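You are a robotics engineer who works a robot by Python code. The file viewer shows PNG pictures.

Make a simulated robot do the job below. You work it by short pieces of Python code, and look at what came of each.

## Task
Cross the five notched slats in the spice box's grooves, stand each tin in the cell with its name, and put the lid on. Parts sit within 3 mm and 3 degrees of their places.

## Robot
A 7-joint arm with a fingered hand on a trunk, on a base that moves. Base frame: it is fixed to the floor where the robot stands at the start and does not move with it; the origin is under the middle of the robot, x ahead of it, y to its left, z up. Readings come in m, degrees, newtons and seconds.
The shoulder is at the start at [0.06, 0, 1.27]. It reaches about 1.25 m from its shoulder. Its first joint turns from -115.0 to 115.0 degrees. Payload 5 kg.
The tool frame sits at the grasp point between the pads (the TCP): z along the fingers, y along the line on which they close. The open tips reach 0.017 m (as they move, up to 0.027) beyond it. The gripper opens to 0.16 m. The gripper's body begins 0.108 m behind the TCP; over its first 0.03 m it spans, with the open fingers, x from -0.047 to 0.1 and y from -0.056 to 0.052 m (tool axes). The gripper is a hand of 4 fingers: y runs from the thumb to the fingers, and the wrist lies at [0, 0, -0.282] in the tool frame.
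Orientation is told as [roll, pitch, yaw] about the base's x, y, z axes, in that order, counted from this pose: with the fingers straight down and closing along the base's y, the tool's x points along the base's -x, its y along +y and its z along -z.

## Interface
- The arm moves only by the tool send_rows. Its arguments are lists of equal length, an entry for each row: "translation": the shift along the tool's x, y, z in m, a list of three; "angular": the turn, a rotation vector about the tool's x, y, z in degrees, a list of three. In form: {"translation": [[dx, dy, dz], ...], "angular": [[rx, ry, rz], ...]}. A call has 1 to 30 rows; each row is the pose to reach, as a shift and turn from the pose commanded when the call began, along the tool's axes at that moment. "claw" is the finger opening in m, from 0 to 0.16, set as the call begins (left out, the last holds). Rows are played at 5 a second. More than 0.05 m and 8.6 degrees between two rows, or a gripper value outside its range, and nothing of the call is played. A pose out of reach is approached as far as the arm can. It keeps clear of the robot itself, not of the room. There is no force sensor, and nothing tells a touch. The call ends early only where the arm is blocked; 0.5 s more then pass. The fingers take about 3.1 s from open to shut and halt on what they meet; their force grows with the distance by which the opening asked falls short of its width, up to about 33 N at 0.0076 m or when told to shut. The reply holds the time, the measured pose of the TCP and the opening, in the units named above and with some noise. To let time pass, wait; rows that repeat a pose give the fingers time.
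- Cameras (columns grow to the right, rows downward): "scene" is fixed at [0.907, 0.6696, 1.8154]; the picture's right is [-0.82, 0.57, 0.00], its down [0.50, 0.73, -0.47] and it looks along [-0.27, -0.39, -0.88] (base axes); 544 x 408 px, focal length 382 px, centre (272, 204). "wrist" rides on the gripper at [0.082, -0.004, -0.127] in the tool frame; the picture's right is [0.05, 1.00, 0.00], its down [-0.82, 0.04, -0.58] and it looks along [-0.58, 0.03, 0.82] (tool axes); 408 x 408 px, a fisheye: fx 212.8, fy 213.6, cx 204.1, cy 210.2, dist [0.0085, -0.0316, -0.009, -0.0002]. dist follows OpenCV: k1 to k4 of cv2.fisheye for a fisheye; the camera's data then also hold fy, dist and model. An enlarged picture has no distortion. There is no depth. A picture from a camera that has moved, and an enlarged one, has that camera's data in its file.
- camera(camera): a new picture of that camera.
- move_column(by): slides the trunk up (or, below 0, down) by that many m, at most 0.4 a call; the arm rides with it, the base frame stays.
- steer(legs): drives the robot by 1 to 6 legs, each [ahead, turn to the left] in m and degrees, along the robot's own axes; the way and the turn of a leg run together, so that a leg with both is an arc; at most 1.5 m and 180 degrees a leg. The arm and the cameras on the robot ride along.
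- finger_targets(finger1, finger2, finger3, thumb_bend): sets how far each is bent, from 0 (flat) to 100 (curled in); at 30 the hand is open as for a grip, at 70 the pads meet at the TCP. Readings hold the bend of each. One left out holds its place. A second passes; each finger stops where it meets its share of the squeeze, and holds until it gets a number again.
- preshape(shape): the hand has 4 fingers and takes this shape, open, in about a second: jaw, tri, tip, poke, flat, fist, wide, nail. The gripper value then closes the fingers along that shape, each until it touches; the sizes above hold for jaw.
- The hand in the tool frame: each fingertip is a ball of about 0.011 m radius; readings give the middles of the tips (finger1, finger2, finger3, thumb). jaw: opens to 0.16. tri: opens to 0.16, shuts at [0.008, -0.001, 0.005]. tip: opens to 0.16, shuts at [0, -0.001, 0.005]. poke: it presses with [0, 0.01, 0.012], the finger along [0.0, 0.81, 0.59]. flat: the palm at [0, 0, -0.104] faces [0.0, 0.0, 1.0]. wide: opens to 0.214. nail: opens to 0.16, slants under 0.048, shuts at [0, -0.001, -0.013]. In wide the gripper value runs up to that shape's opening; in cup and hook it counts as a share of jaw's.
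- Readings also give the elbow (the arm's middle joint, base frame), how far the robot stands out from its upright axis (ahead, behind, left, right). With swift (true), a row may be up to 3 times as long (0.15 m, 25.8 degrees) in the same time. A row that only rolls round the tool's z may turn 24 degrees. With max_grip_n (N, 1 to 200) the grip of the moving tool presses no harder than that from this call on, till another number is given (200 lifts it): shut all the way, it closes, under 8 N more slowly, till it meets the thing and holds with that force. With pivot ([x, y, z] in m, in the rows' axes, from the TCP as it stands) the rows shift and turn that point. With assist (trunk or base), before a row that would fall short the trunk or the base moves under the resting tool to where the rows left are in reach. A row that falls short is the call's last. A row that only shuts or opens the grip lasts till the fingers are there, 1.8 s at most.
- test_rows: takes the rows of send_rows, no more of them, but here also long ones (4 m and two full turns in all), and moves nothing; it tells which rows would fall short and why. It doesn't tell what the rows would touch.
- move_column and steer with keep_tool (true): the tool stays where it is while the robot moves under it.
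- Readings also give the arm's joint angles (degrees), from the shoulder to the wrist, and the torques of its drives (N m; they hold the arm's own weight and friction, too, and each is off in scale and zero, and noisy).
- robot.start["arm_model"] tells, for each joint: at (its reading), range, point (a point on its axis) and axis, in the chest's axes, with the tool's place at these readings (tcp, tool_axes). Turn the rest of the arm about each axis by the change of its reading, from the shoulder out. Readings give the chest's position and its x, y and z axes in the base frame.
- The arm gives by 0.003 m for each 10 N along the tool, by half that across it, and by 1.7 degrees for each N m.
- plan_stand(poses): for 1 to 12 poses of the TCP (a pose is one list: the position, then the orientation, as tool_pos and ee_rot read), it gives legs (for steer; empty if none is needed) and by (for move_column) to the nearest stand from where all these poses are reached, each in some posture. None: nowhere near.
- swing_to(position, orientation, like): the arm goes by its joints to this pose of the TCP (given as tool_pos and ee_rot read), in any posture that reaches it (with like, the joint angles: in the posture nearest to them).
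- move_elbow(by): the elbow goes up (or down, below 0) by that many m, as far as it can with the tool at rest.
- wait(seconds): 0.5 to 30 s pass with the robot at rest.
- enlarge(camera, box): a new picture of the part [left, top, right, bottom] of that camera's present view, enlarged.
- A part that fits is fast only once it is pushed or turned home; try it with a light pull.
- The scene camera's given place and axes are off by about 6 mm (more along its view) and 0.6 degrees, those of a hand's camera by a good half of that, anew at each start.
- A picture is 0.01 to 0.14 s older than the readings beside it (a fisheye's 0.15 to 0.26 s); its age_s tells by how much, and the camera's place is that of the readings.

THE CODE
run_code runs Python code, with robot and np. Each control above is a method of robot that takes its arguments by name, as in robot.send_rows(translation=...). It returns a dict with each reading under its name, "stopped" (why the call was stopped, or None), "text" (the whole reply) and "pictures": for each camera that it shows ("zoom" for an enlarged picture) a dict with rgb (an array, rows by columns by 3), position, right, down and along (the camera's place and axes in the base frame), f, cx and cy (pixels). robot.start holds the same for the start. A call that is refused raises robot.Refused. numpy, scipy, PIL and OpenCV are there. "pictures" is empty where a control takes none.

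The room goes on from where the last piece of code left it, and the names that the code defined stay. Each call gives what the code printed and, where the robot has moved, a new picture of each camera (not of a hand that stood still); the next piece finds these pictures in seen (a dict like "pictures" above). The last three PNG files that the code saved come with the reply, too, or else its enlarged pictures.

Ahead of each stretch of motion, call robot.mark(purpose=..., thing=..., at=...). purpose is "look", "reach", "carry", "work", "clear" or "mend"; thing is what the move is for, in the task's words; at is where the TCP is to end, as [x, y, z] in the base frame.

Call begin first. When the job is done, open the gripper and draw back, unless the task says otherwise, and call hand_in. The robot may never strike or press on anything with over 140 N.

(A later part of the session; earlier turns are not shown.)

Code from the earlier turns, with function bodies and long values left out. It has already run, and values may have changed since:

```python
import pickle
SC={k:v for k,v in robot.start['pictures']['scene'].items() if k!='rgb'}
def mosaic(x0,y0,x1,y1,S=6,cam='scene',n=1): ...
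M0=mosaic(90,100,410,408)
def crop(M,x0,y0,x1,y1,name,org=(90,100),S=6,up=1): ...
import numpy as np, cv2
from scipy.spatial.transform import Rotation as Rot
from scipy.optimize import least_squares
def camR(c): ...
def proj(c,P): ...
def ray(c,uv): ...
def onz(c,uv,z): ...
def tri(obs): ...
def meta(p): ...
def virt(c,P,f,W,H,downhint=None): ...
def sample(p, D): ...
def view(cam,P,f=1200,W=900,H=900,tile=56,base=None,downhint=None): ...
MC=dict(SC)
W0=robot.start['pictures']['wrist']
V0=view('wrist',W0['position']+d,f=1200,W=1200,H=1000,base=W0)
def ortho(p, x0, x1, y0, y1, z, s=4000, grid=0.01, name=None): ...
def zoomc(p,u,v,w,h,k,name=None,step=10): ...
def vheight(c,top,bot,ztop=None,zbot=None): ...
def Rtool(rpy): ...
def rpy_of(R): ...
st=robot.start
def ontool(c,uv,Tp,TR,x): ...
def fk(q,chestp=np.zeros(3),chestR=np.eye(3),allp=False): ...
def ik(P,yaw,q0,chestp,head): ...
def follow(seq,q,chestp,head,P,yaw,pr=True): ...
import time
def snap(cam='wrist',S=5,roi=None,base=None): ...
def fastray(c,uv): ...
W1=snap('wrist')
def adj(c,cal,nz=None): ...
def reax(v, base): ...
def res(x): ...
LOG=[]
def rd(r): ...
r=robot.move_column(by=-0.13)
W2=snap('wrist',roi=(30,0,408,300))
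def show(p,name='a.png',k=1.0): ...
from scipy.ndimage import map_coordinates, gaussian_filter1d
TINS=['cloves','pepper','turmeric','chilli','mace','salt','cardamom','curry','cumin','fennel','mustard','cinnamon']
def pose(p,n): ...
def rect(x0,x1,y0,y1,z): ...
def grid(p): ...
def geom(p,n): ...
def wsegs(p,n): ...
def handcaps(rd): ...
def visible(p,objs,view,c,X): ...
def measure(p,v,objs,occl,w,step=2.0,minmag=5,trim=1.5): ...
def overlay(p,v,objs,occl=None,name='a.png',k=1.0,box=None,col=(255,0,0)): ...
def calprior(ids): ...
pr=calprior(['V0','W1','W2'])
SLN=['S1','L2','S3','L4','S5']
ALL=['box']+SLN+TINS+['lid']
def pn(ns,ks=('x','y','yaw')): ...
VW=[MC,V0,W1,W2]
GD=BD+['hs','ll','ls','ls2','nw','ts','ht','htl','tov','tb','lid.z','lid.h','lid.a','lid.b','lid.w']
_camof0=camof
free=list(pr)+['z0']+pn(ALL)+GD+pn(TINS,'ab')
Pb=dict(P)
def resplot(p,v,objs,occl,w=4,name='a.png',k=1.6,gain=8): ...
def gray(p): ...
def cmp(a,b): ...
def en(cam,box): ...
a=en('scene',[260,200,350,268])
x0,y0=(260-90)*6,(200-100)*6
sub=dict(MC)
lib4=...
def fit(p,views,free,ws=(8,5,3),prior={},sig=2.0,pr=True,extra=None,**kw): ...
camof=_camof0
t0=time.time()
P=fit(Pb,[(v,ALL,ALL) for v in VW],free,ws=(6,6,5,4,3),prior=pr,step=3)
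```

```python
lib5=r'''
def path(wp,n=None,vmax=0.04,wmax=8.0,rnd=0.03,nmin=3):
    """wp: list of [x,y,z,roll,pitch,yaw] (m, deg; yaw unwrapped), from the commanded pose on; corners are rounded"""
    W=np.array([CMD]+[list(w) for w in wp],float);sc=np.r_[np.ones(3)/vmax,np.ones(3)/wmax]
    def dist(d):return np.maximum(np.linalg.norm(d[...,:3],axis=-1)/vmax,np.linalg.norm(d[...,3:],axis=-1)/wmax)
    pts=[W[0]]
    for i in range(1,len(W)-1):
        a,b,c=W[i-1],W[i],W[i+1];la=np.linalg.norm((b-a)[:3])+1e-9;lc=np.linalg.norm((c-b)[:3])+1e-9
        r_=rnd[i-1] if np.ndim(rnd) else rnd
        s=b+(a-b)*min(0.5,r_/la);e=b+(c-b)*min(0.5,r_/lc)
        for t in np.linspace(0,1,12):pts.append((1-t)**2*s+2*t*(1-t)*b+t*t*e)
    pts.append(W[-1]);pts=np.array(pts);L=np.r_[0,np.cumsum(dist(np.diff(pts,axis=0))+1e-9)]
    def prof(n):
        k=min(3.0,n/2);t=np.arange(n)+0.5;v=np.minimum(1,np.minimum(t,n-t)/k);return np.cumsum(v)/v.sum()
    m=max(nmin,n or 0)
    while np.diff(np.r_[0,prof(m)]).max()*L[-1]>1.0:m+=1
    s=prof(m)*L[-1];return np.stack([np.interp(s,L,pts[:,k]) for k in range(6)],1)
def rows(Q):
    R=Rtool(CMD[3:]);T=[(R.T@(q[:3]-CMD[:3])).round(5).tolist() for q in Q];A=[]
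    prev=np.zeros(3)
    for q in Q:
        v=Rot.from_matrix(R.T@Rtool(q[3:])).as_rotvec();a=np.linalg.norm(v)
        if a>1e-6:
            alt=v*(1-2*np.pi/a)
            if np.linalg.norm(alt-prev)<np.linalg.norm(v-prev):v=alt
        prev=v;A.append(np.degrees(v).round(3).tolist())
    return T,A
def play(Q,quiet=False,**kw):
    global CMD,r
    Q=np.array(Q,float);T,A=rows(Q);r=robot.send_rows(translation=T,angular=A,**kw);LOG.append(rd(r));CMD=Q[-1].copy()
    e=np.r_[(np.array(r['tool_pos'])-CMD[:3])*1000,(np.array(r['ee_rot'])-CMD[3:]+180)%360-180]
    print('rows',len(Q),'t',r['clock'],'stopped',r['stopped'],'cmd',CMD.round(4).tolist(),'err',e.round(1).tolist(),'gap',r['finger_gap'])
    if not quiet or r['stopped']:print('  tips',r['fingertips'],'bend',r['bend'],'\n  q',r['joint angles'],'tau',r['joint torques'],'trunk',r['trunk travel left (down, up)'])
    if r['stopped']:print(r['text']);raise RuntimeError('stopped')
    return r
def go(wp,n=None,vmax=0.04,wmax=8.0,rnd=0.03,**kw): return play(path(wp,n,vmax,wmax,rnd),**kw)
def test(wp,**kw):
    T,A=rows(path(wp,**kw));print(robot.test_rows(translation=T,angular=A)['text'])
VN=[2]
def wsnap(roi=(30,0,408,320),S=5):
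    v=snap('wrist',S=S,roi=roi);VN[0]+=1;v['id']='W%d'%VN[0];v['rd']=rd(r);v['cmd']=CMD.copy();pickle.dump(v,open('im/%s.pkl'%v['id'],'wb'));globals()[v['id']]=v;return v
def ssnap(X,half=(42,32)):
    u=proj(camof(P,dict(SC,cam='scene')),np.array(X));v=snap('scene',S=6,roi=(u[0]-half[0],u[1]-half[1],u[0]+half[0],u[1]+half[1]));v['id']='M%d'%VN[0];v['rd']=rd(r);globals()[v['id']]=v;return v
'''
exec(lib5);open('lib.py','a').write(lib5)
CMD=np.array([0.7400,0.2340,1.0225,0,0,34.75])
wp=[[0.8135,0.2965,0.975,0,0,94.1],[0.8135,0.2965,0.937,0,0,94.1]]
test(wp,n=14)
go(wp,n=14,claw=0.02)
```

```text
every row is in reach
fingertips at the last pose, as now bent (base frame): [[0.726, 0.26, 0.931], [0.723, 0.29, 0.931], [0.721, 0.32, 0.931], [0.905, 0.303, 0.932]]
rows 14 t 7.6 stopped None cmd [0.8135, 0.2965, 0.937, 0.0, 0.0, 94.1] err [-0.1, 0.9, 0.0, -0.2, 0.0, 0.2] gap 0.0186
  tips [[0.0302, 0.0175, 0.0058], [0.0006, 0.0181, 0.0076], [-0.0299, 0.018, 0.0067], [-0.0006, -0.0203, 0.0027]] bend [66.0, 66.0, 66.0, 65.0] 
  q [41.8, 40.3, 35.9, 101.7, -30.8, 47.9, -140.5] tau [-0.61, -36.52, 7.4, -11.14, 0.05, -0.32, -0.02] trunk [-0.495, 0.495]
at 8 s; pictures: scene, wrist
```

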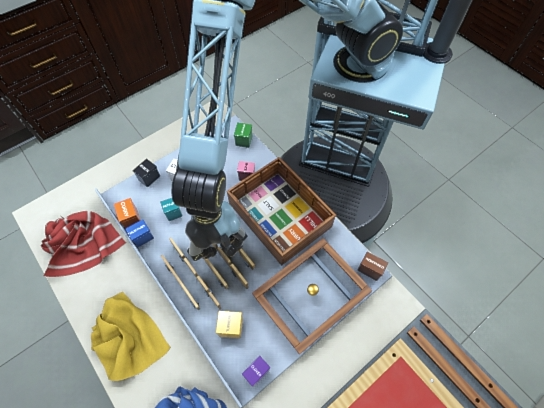

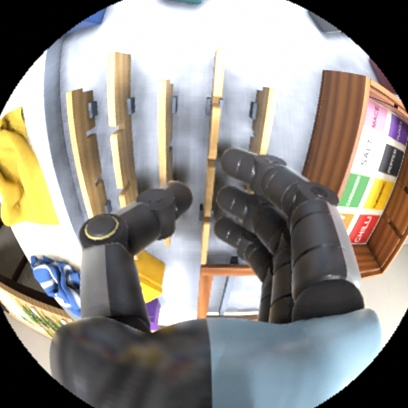

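```python
v=wsnap(roi=(20,20,408,320));m=ssnap([0.8135,0.2965,0.94])
overlay(P,v,ALL,name='a.png',k=0.8);show(m,'b.png',2)
```

```text
at 8 s; pictures: a.png, b.png
```

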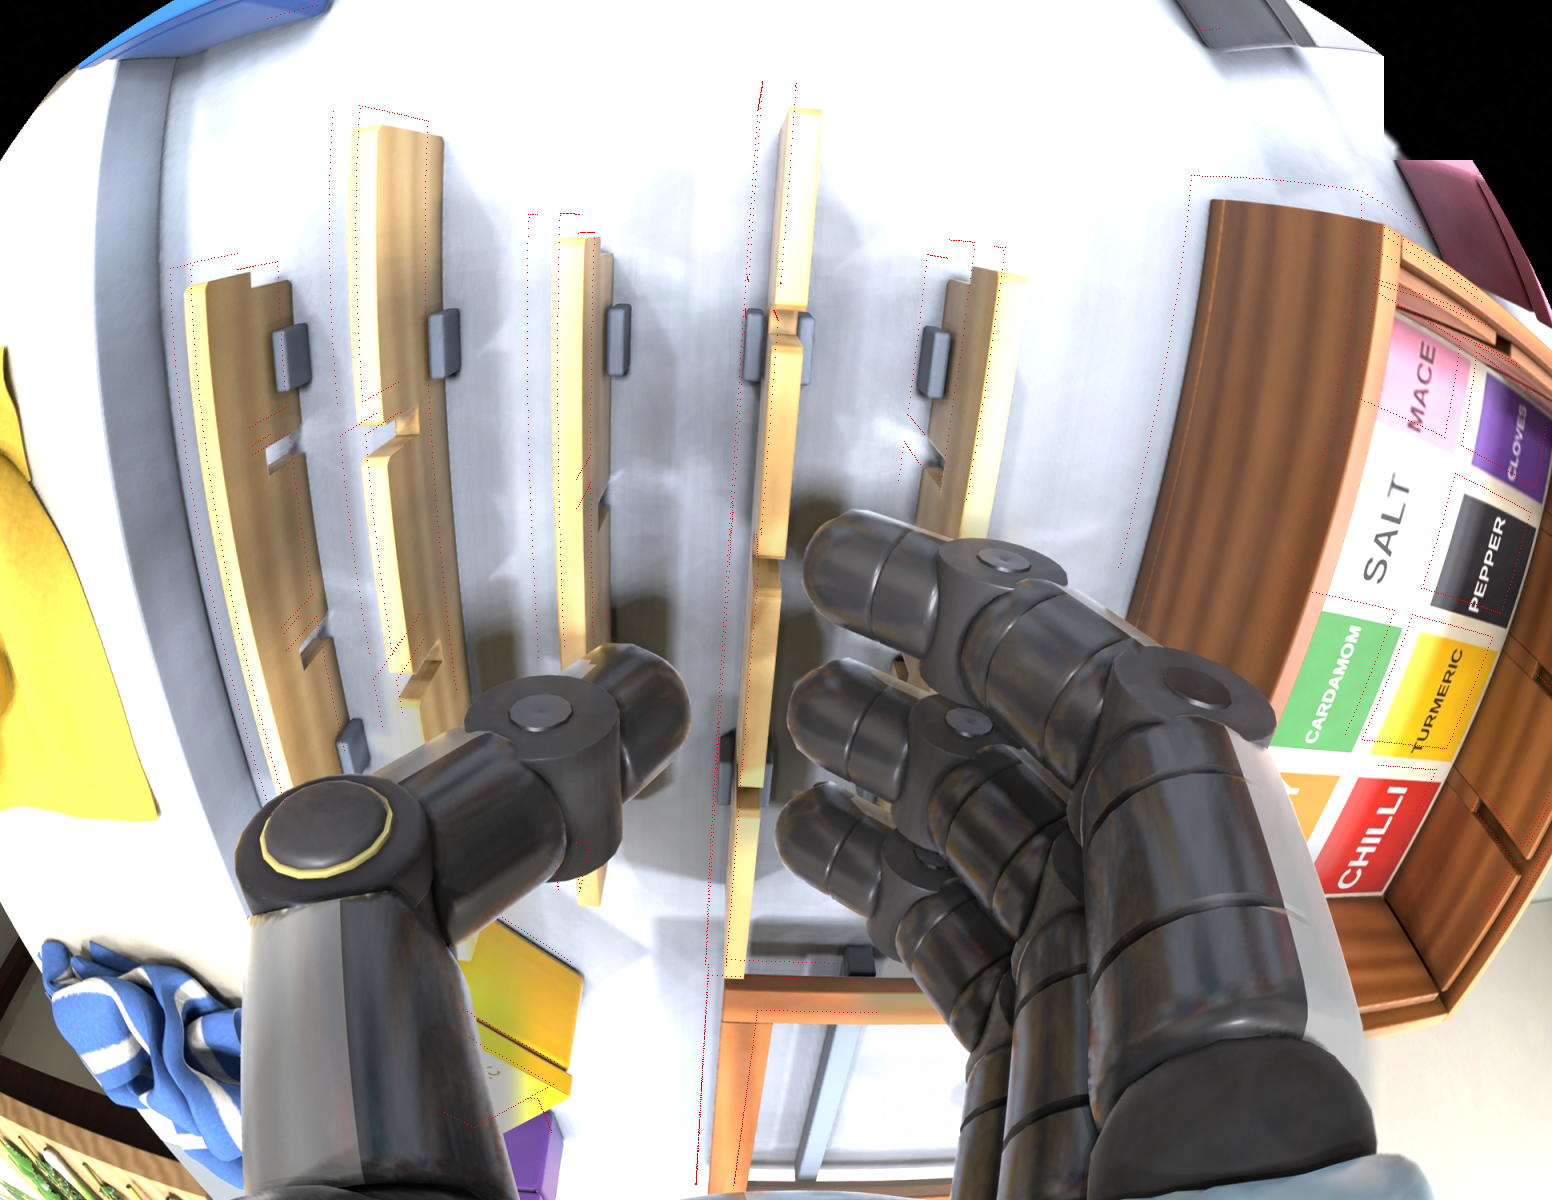

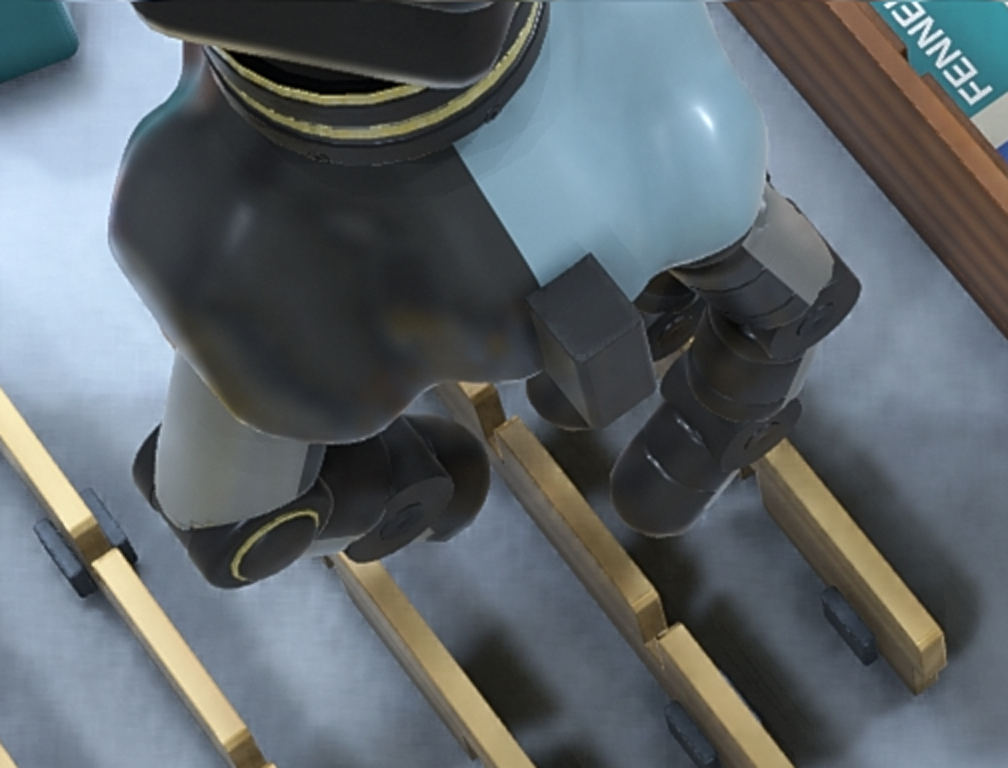

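```python
def tipcircle(v,c0,r0,a0,span=75,w=10):
    im=cv2.GaussianBlur(v['rgb'].astype(np.float32).mean(2),(0,0),0.8);c=np.array(c0,float);rr=r0
    for w_ in (w,5):
        an=np.radians(np.linspace(a0-span,a0+span,41));dr=np.stack([np.cos(an),np.sin(an)],1);s=np.arange(-w_,w_+.01,0.25)
        q=(c+dr[:,None]*(rr+s)[None,:,None]-0.5).astype(np.float32);g=gaussian_filter1d(cv2.remap(im,q[...,0],q[...,1],cv2.INTER_LINEAR),3,axis=1,order=1,mode='nearest')
        k=g.argmax(1);U=c+dr*(rr+s[k])[:,None]
        f=least_squares(lambda x:np.linalg.norm(U-x[:2],axis=1)-x[2],np.r_[c,rr],loss='cauchy',f_scale=0.7);c,rr=f.x[:2],f.x[2]
    ok=abs(f.fun)<1.5;return U[ok],c.round(1),round(rr,1),round(float(np.median(abs(f.fun))),2)
TIPS=[]
def addtip(v,i,c0,r0,a0,span=75):
    U,c,rr,e=tipcircle(v,c0,r0,a0,span);print(v['id'],i,c,rr,e,len(U));TIPS.append((v,i,U))
addtip(W3,0,np.array([862,568])/.8,72,195);addtip(W3,1,np.array([838,712])/.8,62,205);addtip(W3,2,np.array([820,827])/.8,55,210);addtip(W3,3,np.array([632,705])/.8,72,-25)
addtip(M3,2,np.array([660,488])/2,24,120)
def tipres(q):
    out=[]
    for v,i,U in TIPS:
        c=camof(q,v)
        if v['cam']=='wrist':
            b=meta(v.get('base',v));ca=adj(b,[q['cw%d'%k] for k in range(6)])
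            o=CAMP+CAMR.T@np.array([q['cw%d'%k] for k in (3,4,5)])/1000
            Rc=Rot.from_rotvec(np.radians([q['cw%d'%k] for k in range(3)])).as_matrix()
            D=(ray(v,U)@camR(b).T)@Rc.T@CAMR;X=np.array(v['rd']['fingertips'][i])
        else:
            o=c['position'];D=ray(c,U);X=np.array(v['rd']['tool_pos'])+Rtool(v['rd']['ee_rot'])@np.array(v['rd']['fingertips'][i])
        key='%s.t%d'%(v['id'],i);X=X+np.array([q.get(key+a,0) for a in 'xyz'])/1000
        d=np.linalg.norm(np.cross(D,X-o),axis=1)*1000;out.append((d-q['rt' if i==3 else 'rf'])/0.5)
    return np.concatenate(out)
est=[]
for W_ in (dict(W0,rd=st),W1,W2,W3):
    TR=Rtool(W_['rd']['ee_rot']);est.append((TR.T@(W_['position']-np.array(W_['rd']['tool_pos'])),camR(W_)@TR));print(est[-1][0].round(4),est[-1][1].round(4).tolist())
CAMP=np.array([0.082,-0.004,-0.127]);U_,_,V_=np.linalg.svd(sum(e[1] for e in est));CAMR=U_@V_
# start the new view from hand-picked points
def ptsfit(p,v,pts):
    ks=[v['id']+'.n%d'%i for i in range(6)]
    def f(x):
        q=dict(p);q.update(zip(ks,x));c=camof(q,v);return np.r_[np.concatenate([proj(c,(pose(q,n)[0]+pose(q,n)[1]@np.array(l,float))/1000)-np.array(u) for n,l,u in pts]),x/np.array([.3,.3,.3,5,5,5])]
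    s=least_squares(f,np.zeros(6));print(s.x.round(2),s.fun[:-6].round(0));q=dict(p);q.update(zip(ks,s.x));return q
k=1/.8
P=ptsfit(P,W3,[('L2',[0,-112.5,41.7],(806*k,108*k)),('L4',[0,112.5,41.7],(368*k,127*k)),('S3',[0,84.5,41.7],(573*k,237*k)),('S1',[0,-84.5,41.7],(1012*k,275*k)),('S5',[0,-84.5,41.7],(195*k,286*k)),('box',[91,-119,0],(1212*k,200*k)),('L2',[0,112.5,41.7],(735*k,978*k))])
P=fit(P,[(W3,ALL,ALL)],['W3.n%d'%i for i in range(6)],ws=(8,5,4))
VW=[MC,V0,W1,W2,W3]
pr=calprior([v['id'] for v in VW[1:]]);pr.update({'rf':(10,.7),'rt':(10.5,.7)});P.update(rf=10,rt=10.5)
for v_,i,U in TIPS:
    for a in 'xyz':pr['%s.t%d%s'%(v_['id'],i,a)]=(0,0.6 if v_['cam']=='wrist' else 0.9)
free=list(pr)+['z0']+pn(ALL)+GD+pn(TINS,'ab')
P=fit(P,[(v,ALL,ALL) for v in VW],free,ws=(5,4,3),prior=pr,step=3,extra=tipres)
print([x for x in fit.parts if x[0]=='W3'])
```

```text
W3 0 [1077.5  713.5] 72.6 0.56 36
W3 1 [1052.8  892.9] 65.7 0.66 28
W3 2 [1032.1 1044.5] 61.5 0.66 34
W3 3 [784.9 890.4] 77.6 0.3 30
M3 2 [329.5 243.5] 23.3 0.51 41
[ 0.0815 -0.0036 -0.1276] [[0.0518, 0.9987, 0.0011], [-0.8163, 0.0429, -0.576], [-0.5753, 0.0289, 0.8175]]
[ 0.082  -0.0041 -0.1263] [[0.0513, 0.9987, 0.0025], [-0.8148, 0.0434, -0.5781], [-0.5775, 0.0276, 0.8159]]
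[ 0.0838 -0.0043 -0.1255] [[0.0523, 0.9986, 0.0027], [-0.8147, 0.0442, -0.5782], [-0.5775, 0.0281, 0.8159]]
[ 0.0827 -0.0025 -0.1273] [[0.0517, 0.9987, -0.0009], [-0.8153, 0.0417, -0.5775], [-0.5767, 0.0307, 0.8164]]
[ 0.04 -0.14 -0.1   5.73 -4.58 -1.04] [ 2.  0. -1. -0. -3.  3.  3.  0.  3. -2. -3. -2. -1.  0.]
W3.n0=0.07(0.02) W3.n1=-0.03(0.01) W3.n2=-0.13(0.01) W3.n3=5.65(0.02) W3.n4=-4.83(0.04) W3.n5=-1.77(0.04)
cs0=0.53(0.04) cs1=0.04(0.05) cs2=-0.09(0.07) cs3=0.38(0.96) cs4=-1.82(0.87) cs5=-2.28(1.30) cw0=-0.27(0.04) cw1=0.24(0.06) cw2=-0.28(0.08) cw3=-2.02(0.32) cw4=-1.47(0.35) cw5=-5.12(0.85) V0.n0=0.06(0.04) V0.n1=0.01(0.05) V0.n2=-0.02(0.04) V0.n3=0.23(0.48) V0.n4=-0.08(0.46) V0.n5=0.16(0.32) W1.n0=-0.05(0.04) W1.n1=0.06(0.04) W1.n2=0.14(0.04) W1.n3=-0.31(0.31) W1.n4=2.01(0.29) W1.n5=-0.63(0.29) W2.n0=0.05(0.04) W2.n1=-0.06(0.04) W2.n2=-0.01(0.04) W2.n3=-0.58(0.30) W2.n4=-0.50(0.28) W2.n5=1.04(0.26) W3.n0=0.03(0.05) W3.n1=-0.04(0.04) W3.n2=-0.09(0.04) W3.n3=0.83(0.37) W3.n4=-1.30(0.35) W3.n5=-0.65(0.29) rf=9.90(0.13) rt=11.20(0.31) W3.t0x=0.22(0.35) W3.t0y=0.90(0.30) W3.t0z=-0.08(0.56) W3.t1x=-0.41(0.41) W3.t1y=0.67(0.30) W3.t1z=-0.37(0.54) W3.t2x=0.30(0.47) W3.t2y=0.72(0.30) W3.t2z=-0.01(0.52) W3.t3x=1.21(0.43) W3.t3y=-0.84(0.40) W3.t3z=0.63(0.54) M3.t2x=-0.53(0.44) M3.t2y=-0.42(0.66) M3.t2z=0.20(0.87) z0=860.69(0.86) box.x=612.30(0.35) box.y=281.00(0.37) box.yaw=4.12(0.08) S1.x=766.32(0.37) S1.y=292.04(0.42) S1.yaw=4.06(0.09) L2.x=808.01(0.39) L2.y=295.06(0.45) L2.yaw=4.12(0.09) S3.x=849.80(0.42) S3.y=298.10(0.49) S3.yaw=184.10(0.09) L4.x=891.55(0.45) L4.y=301.07(0.52) L4.yaw=184.09(0.09) S5.x=933.31(0.49) S5.y=304.06(0.57) S5.yaw=4.11(0.10) cloves.x=888.50(0.67) cloves.y=584.41(0.70) cloves.yaw=-170.21(0.34) pepper.x=860.64(0.59) pepper.y=-36.61(0.56) pepper.yaw=16.77(0.32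) turmeric.x=884.69(0.55) turmeric.y=463.88(0.60) turmeric.yaw=-38.37(0.23) chilli.x=700.05(0.49) chilli.y=0.66(0.43) chilli.yaw=112.55(0.22) mace.x=620.17(0.39) mace.y=122.03(0.37) mace.yaw=137.93(0.26) salt.x=784.05(0.51) salt.y=10.23(0.47) salt.yaw=33.50(0.34) cardamom.x=555.70(0.49) cardamom.y=3.49(0.44) cardamom.yaw=-45.37(0.29) curry.x=961.05(0.57) curry.y=55.04(0.62) curry.yaw=170.53(0.25) cumin.x=710.54(0.43) cumin.y=98.03(0.40) cumin.yaw=-141.70(0.39) fennel.x=855.53(0.47) fennel.y=109.54(0.49) fennel.yaw=-100.98(0.32) mustard.x=958.44(0.54) mustard.y=128.67(0.60) mustard.yaw=-90.34(0.43) cinnamon.x=510.82(0.60) cinnamon.y=545.25(0.59) cinnamon.yaw=24.55(0.29) lid.x=675.63(0.52) lid.y=510.38(0.52) lid.yaw=94.15(0.09) c0=37.93(0.07) c1=45.79(0.08) c2=53.80(0.09) c3=61.84(0.10) r0=57.81(0.09) r1=49.79(0.09) r2=42.04(0.08) lm=2.02(0.02) hf=7.77(0.14) tl=4.47(0.04) tw=5.23(0.05) hr=73.26(0.16) hl=64.89(0.16) gw=7.45(0.09) hs=41.51(0.11) ll=224.26(0.32) ls=168.71(0.26) ls2=160.20(0.27) nw=7.20(0.09) ts=6.08(0.03) ht=55.46(0.15) htl=8.82(0.10) tov=0.88(0.08) tb=0.22(0.20) lid.z=20.21(0.29) lid.h=7.16(0.27) lid.a=181.03(0.28) lid.b=236.80(0.32) lid.w=17.56(0.08) cloves.a=54.41(0.26) cloves.b=34.43(0.21) pepper.a=54.43(0.23) pepper.b=42.28(0.26) turmeric.a=55.07(0.17) turmeric.b=50.71(0.19) chilli.a=53.83(0.19) chilli.b=58.30(0.18) mace.a=47.04(0.18) mace.b=34.92(0.18) salt.a=46.94(0.24) salt.b=42.64(0.22) cardamom.a=46.58(0.20) cardamom.b=50.60(0.22) curry.a=47.12(0.20) curry.b=58.82(0.22) cumin.a=34.12(0.37) cumin.b=34.80(0.17) fennel.a=38.52(0.18) fennel.b=42.74(0.21) mustard.a=38.67(0.27) mustard.b=50.60(0.33) cinnamon.a=38.69(0.19) cinnamon.b=59.12(0.28)
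[('W3', 'box', 519, 0.25), ('W3', 'S1', 62, 0.28), ('W3', 'L2', 209, 0.3), ('W3', 'S3', 105, 0.15), ('W3', 'L4', 149, 0.29), ('W3', 'S5', 133, 0.27), ('W3', 'cloves', 10, 1.23), ('W3', 'turmeric', 58, 0.31), ('W3', 'mace', 6, 1.56), ('W3', 'cumin', 4, 0.37), ('W3', 'mustard', 11, 0.39), ('W3', 'lid', 92, 0.23)]
at 8 s; pictures: none, as the robot has not moved
```

```python
def toolpose(p,v):
    b=meta(v.get('base',v));c=adj(b,np.zeros(6),[p.get(v['id']+'.n%d'%i,0) for i in range(6)])
    TR=camR(c).T@CAMR;return c['position']-TR@CAMP,TR
def tp6(p,v):
    a,b=toolpose(p,v);e=rpy_of(b);e[2]=v['cmd'][5]+(e[2]-v['cmd'][5]+180)%360-180 if 'cmd' in v else e[2];return np.r_[a,e]
for v in (W1,W2,W3):print(v['id'],tp6(P,v).round(4))
Tp,TR=toolpose(P,W3);c=camof(P,W3)
for nm,u,x in [('f1 dip',(1003,559),0.043),('f1 pip',(1197,685),0.0445),('f2 dip',(968,720),0.013),('t dip',(540,712),0.0145),('t pip',(326,828),0.017)]:
    print(nm,ontool(c,np.array(u)/.8,Tp,TR,x).round(4))
c=camof(P,M3)
for nm,u,x in [('f3 dip',(765,437),-0.043),('f3 pip',(815,322),-0.0445),('t dip',(403,527),-0.0145),('t pip',(277,548),-0.017)]:
    print(nm,ontool(c,np.array(u)/2,Tp,TR,x).round(4))
def planeview(p,v,o,ex,ey,w,h,s=8000):
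    g=np.stack(np.meshgrid((np.arange(int(w*s))+.5)/s,(np.arange(int(h*s))+.5)/s),-1);X=o+g[...,:1]*ex+g[...,1:]*ey
    c=camof(p,v);im,ok=sample(c,X-c['position']);im[~ok]=0;return im
im=planeview(P,W3,Tp+TR@np.array([0.03,-0.02,-0.1]),TR[:,1],TR[:,2],0.11,0.13,7000)
im2=planeview(P,W3,Tp+TR@np.array([0.0,-0.09,-0.1]),TR[:,1],TR[:,2],0.09,0.13,7000)
im=np.hstack([im2,im]);im[::70]=(0,255,0);im[:,::70]=(0,255,0);show(im)
```

```text
W1 [7.39100e-01 2.35200e-01 1.15090e+00 2.44000e-02 1.26600e-01 3.49149e+01]
W2 [ 0.7388  0.2324  1.0231  0.1327 -0.0407 34.8201]
W3 [ 8.12400e-01  2.95300e-01  9.36600e-01 -1.08300e-01 -1.89000e-02
  9.42026e+01]
f1 dip [ 0.043   0.0358 -0.0154]
f1 pip [ 0.0445  0.0501 -0.0524]
f2 dip [ 0.013   0.0369 -0.013 ]
t dip [ 0.0145 -0.033  -0.0195]
t pip [ 0.017  -0.0556 -0.0528]
f3 dip [-0.043   0.0374 -0.0115]
f3 pip [-0.0445  0.0521 -0.0517]
t dip [-0.0145 -0.0314 -0.0145]
t pip [-0.017  -0.0564 -0.049 ]
at 8 s; pictures: a.png
```

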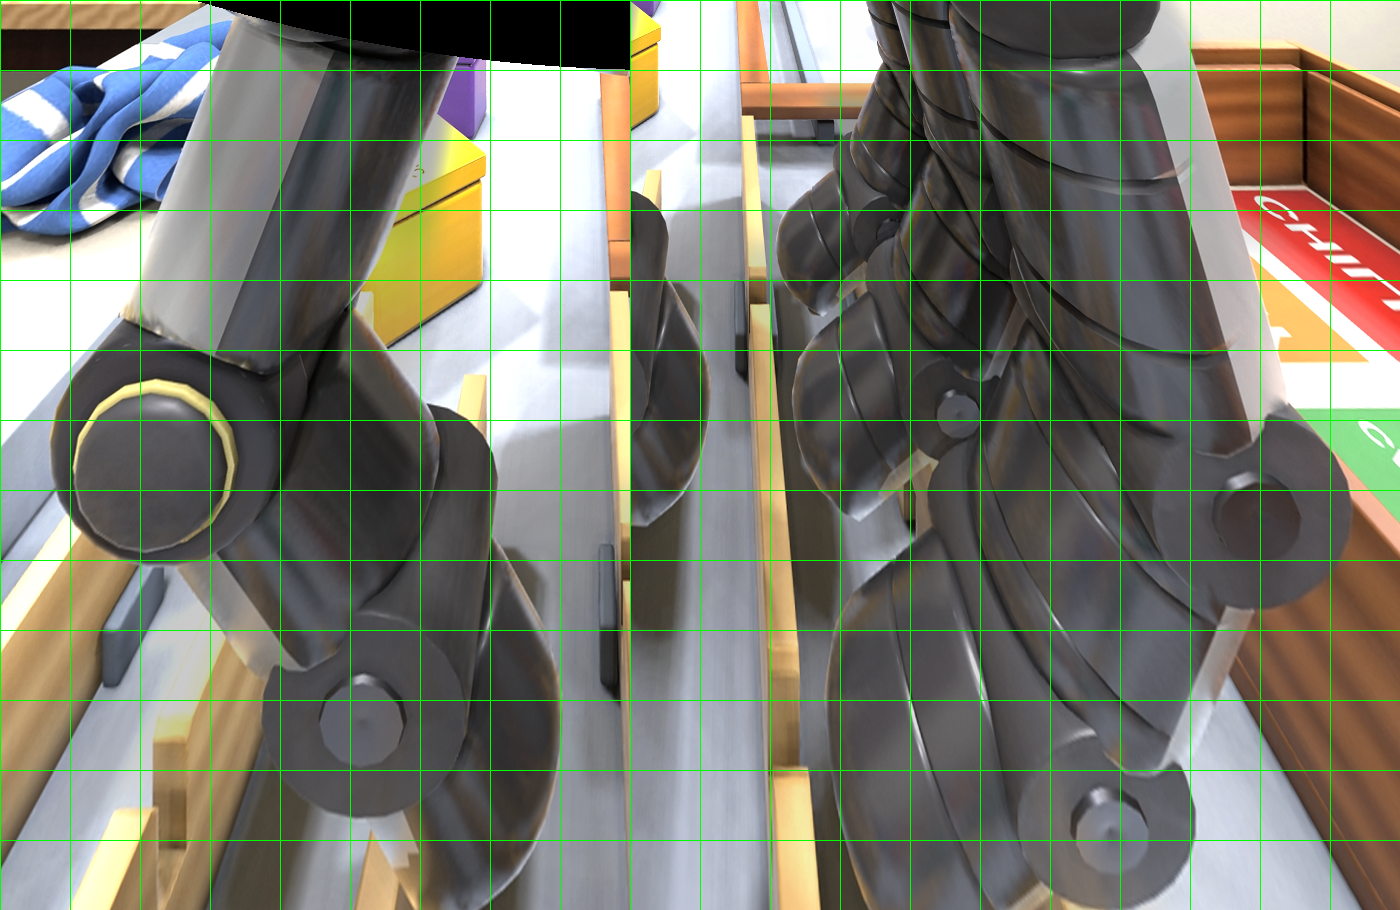

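```python
OFF=tp6(P,W3)-CMD;print(OFF.round(4))
def Z0():return P['z0']/1000
def slat_grasp(n,yaw,along=0.0,depth=1.0,tilt=0):
    o,R=pose(P,n);X=(o+R@np.array([0,along,P['hs']-depth]))/1000
    Rt=Rtool([0,0,yaw])@Rot.from_euler('x',tilt,degrees=True).as_matrix();R1=Rtool([0,0,yaw])
    g=np.array([0,-0.0005,0.005]);X=X+R1@np.array([0,0,0.005])-Rt@g;e=rpy_of(Rt);e[2]=yaw+(e[2]-yaw+180)%360-180
    return np.r_[X,e]
G=slat_grasp('L2',94.12)-OFF;print(G.round(4))
go([G+[0,0,0.015,0,0,0],G],vmax=0.008,rnd=0.008,claw=0.013)
```

```text
[-0.0011 -0.0012 -0.0004 -0.1083 -0.0189  0.1026]
[8.08600e-01 2.96200e-01 9.01600e-01 1.08300e-01 1.89000e-02 9.40174e+01]
rows 8 t 9.5 stopped None cmd [0.8086, 0.2962, 0.9016, 0.1083, 0.0189, 94.0174] err [1.2, -0.0, 2.8, -0.2, -0.1, 0.3] gap 0.0127
  tips [[0.0306, 0.0167, 0.0063], [-0.0005, 0.0173, 0.0058], [-0.0304, 0.0174, 0.0062], [0.0003, -0.0194, 0.0036]] bend [67.0, 67.0, 67.0, 67.0] 
  q [40.7, 42.5, 34.4, 102.6, -32.5, 45.1, -139.1] tau [-0.59, -31.54, 6.47, -7.56, 0.17, -0.47, -0.03] trunk [-0.495, 0.495]
at 9 s; pictures: scene, wrist
```

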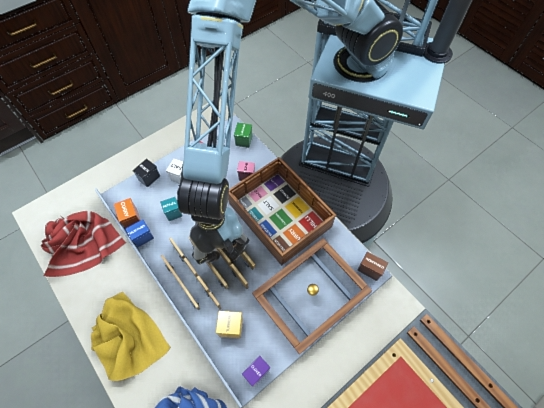

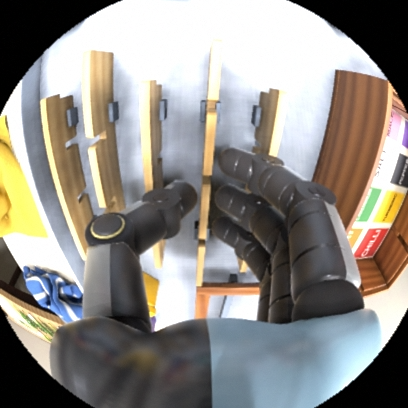

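```python
def locate(p,v,objs,occl=None,ws=(14,8,4,3),pr=False,**kw):
    ks=[v['id']+'.n%d'%i for i in range(6)];pri={k:(0,s) for k,s in zip(ks,[.2,.2,.2,2,2,2])}
    q=fit(p,[(v,objs,occl or ALL)],ks,ws=ws,prior=pri,pr=pr,**kw);print(v['id'],'noise',[round(q[k],2) for k in ks],[x[1:] for x in fit.parts]);return q
v=wsnap(roi=(60,30,380,300));m=ssnap([0.808,0.295,0.91])
P=locate(P,v,['box','lid','S5','L4']);print((tp6(P,v)-CMD).round(4))
Q=fit(P,[(v,SLN,ALL),(m,SLN,ALL)],pn(['S1','L2','S3'],('x','y','yaw','ry')),ws=(8,4,3))
overlay(P,v,ALL,name='a.png',k=0.9);overlay(P,m,ALL,name='b.png',k=2);
```

```text
W4 noise [0.02, -0.22, -0.06, -0.66, -1.01, 1.62] [('box', 123, 0.18), ('lid', 32, 0.31), ('S5', 125, 0.26), ('L4', 188, 0.37)]
[-0.0008 -0.0011  0.003  -0.2165 -0.0599  0.1849]
S1.x=766.39(0.13) S1.y=292.15(0.06) S1.yaw=3.92(0.09) S1.ry=-2.23(0.20) L2.x=807.84(0.08) L2.y=295.22(0.24) L2.yaw=4.13(0.02) L2.ry=0.23(0.11) S3.x=849.82(0.06) S3.y=298.03(0.07) S3.yaw=184.09(0.04) S3.ry=0.05(0.11)
at 9 s; pictures: a.png, b.png
```

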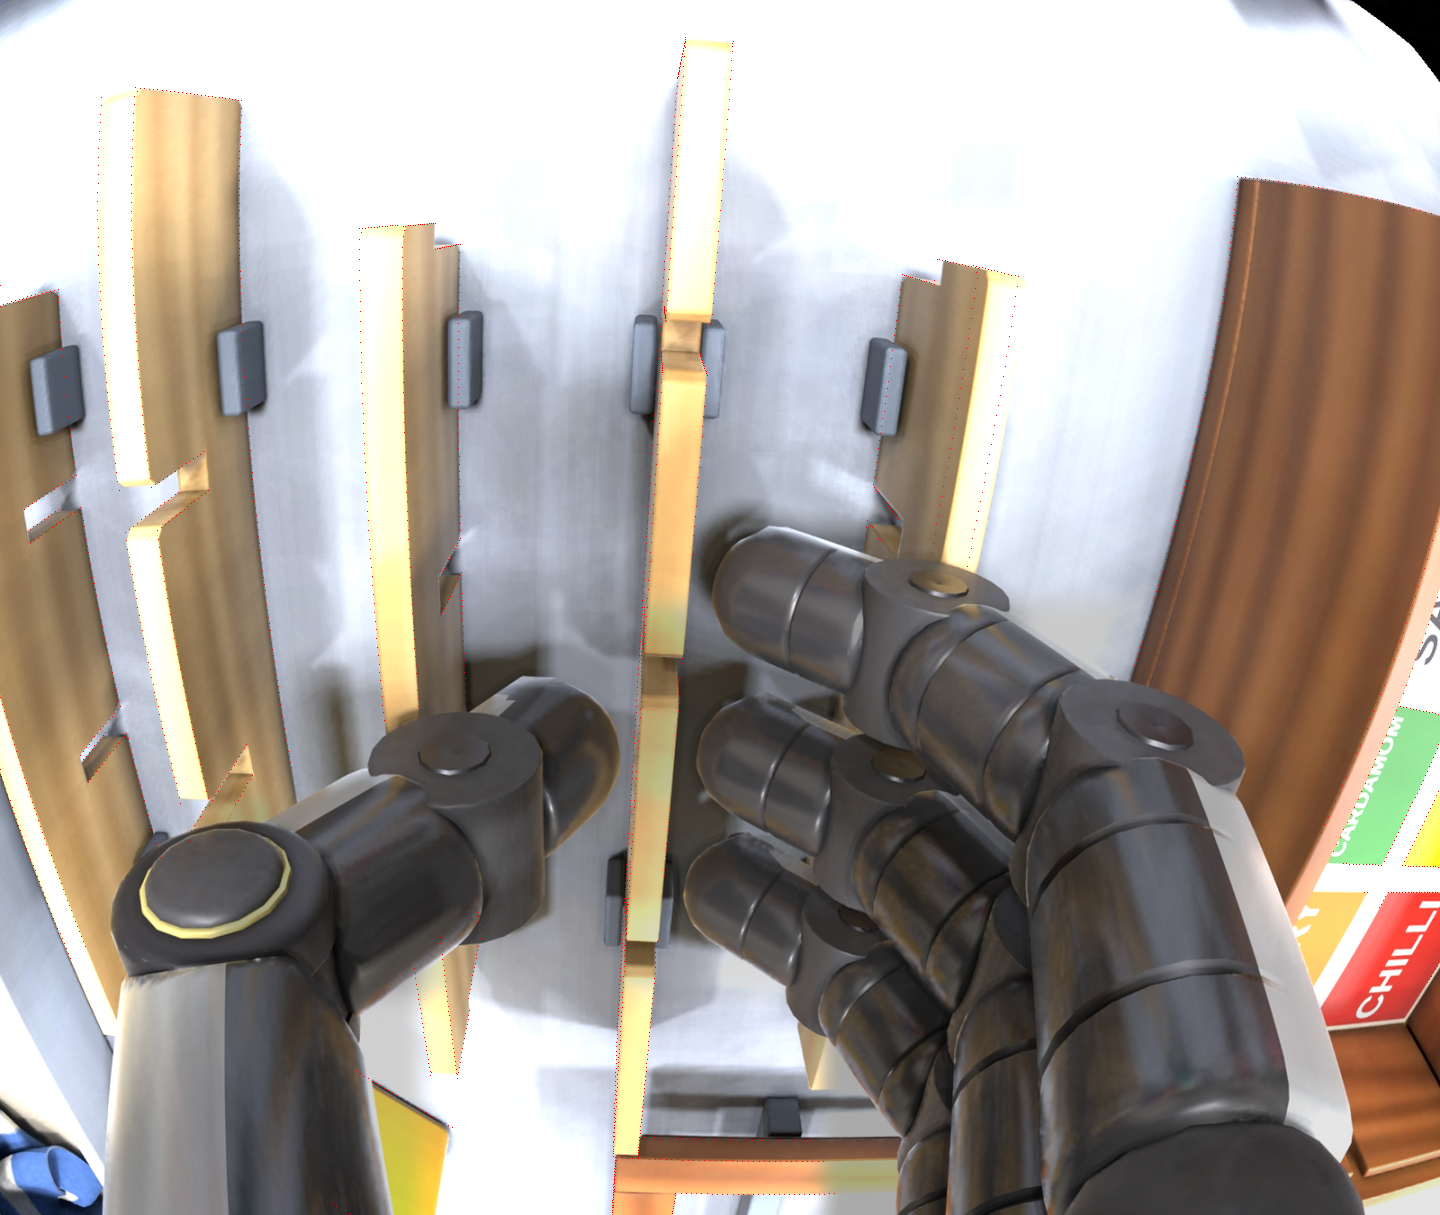

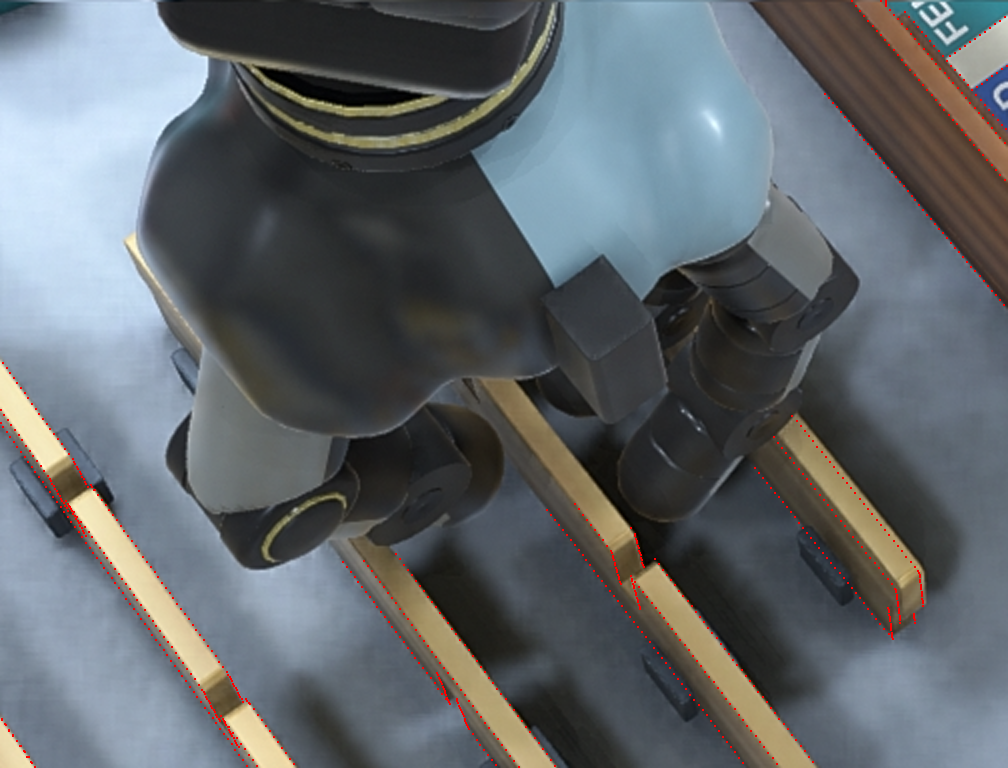

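```python
play([CMD],claw=0.0,max_grip_n=12)
robot.mark(purpose='carry',thing='first long notched slat',at=[0.648,0.2836,0.912])
```

```text
rows 1 t 10.7 stopped None cmd [0.8086, 0.2962, 0.9016, 0.1083, 0.0189, 94.0174] err [-0.4, 0.8, -1.4, -0.1, -0.0, 0.3] gap 0.002
  tips [[0.0302, 0.0104, 0.006], [0.0005, 0.0106, 0.0063], [-0.0303, 0.0103, 0.006], [0.0, -0.0127, 0.0036]] bend [70.0, 70.0, 70.0, 69.0] 
  q [40.6, 42.6, 34.2, 102.8, -32.6, 44.9, -139.0] tau [-0.73, -37.24, 7.37, -10.52, -0.04, -0.32, -0.04] trunk [-0.495, 0.495]
at 11 s; pictures: scene, wrist
```

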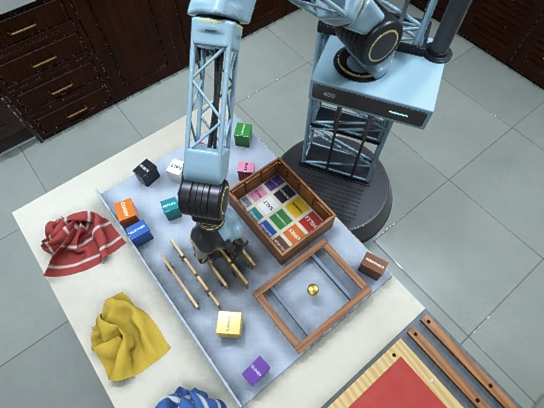

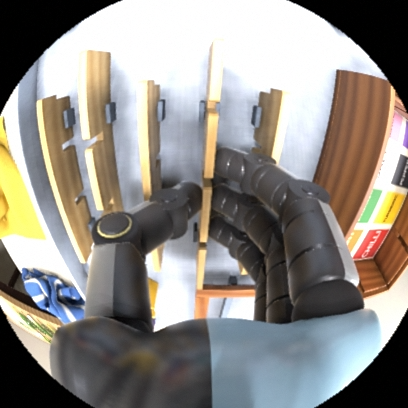

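```python
v=wsnap(roi=(100,30,320,300));m=ssnap([0.808,0.295,0.91])
P=locate(P,v,['box','lid','S5','L4','S3']);print((tp6(P,v)-CMD).round(4))
Q=fit(P,[(v,SLN,ALL),(m,SLN,ALL)],pn(['S1','L2'],('x','y','z','yaw','ry')),ws=(8,4,3))
overlay(P,v,ALL,name='a.png',k=0.9);overlay(P,m,ALL,name='b.png',k=2);
```

```text
W5 noise [0.03, 0.09, 0.04, -0.22, -0.8, 2.08] [('box', 4, 0.41), ('lid', 27, 0.37), ('L4', 54, 0.29), ('S3', 126, 0.24)]
[-0.0014 -0.001  -0.0007  0.1385 -0.0488  0.2372]
S1.x=766.91(0.12) S1.y=292.17(0.06) S1.z=0.18(0.54) S1.yaw=4.13(0.10) S1.ry=-5.11(0.21) L2.x=808.03(0.09) L2.y=293.42(0.35) L2.z=7.39(1.15) L2.yaw=4.33(0.04) L2.ry=-0.28(0.17)
at 11 s; pictures: a.png, b.png
```

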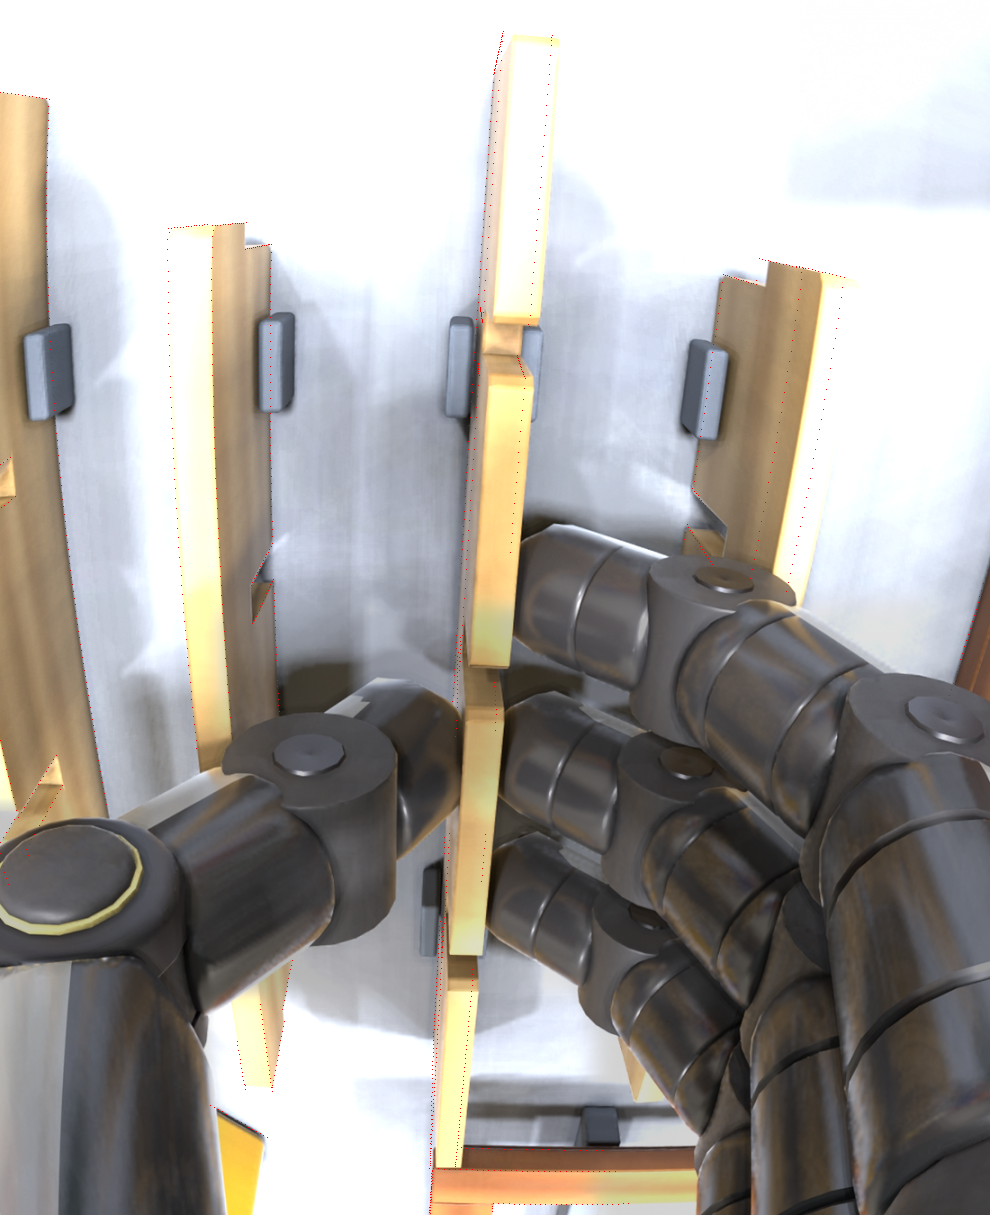

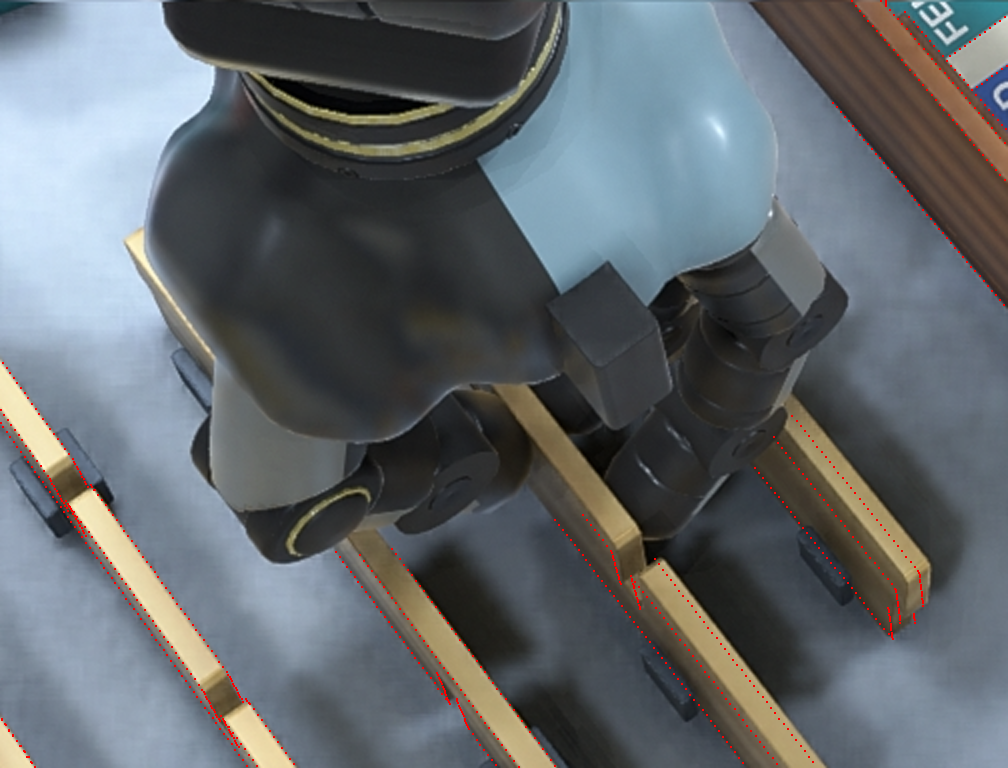

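```python
def boxpt(v,u,z):
    o,R=pose(P,'box');return (o+R@np.array([v,u,z],float))/1000
c_,r_,hu,hv,u0,v0=grid(P);print(u0,v0,hu,hv)
X=boxpt(v0[2]-3,0,0)[:2]+[-0.0005+0.0013,0.001]
go([np.r_[CMD[:2],0.992,CMD[3:]],np.r_[X,0.992,CMD[3:]],np.r_[X,0.983,CMD[3:]]],vmax=0.028,rnd=[0.04,0.02])
```

```text
[-108.68274221  -64.75317621  -12.95976102   46.84118802] [-80.82077733 -17.00796953  38.7806547 ] 108.682742206041 80.82077732734494
rows 12 t 13.6 stopped None cmd [0.6488, 0.2846, 0.983, 0.1083, 0.0189, 94.0174] err [-0.2, -0.4, -0.6, -0.1, -0.1, 0.3] gap 0.002
  tips [[0.0302, 0.0104, 0.006], [0.0005, 0.0106, 0.0063], [-0.0303, 0.0103, 0.006], [0.0, -0.0127, 0.0036]] bend [70.0, 70.0, 70.0, 69.0] 
  q [47.2, 23.2, 42.4, 124.1, -23.7, 40.9, -138.1] tau [-0.67, -23.71, 5.27, -11.33, 0.07, -0.1, -0.06] trunk [-0.495, 0.495]
at 14 s; pictures: scene, wrist
```

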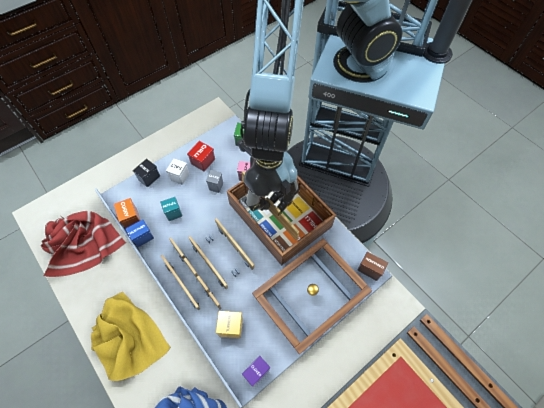

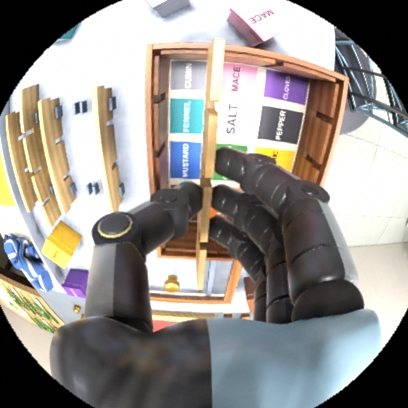

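```python
v=wsnap(roi=(40,10,380,320));m=ssnap([0.66,0.285,0.92],half=(66,60))
show(v,'a.png',0.8);show(m,'b.png',1.5)
```

```text
at 14 s; pictures: a.png, b.png
```

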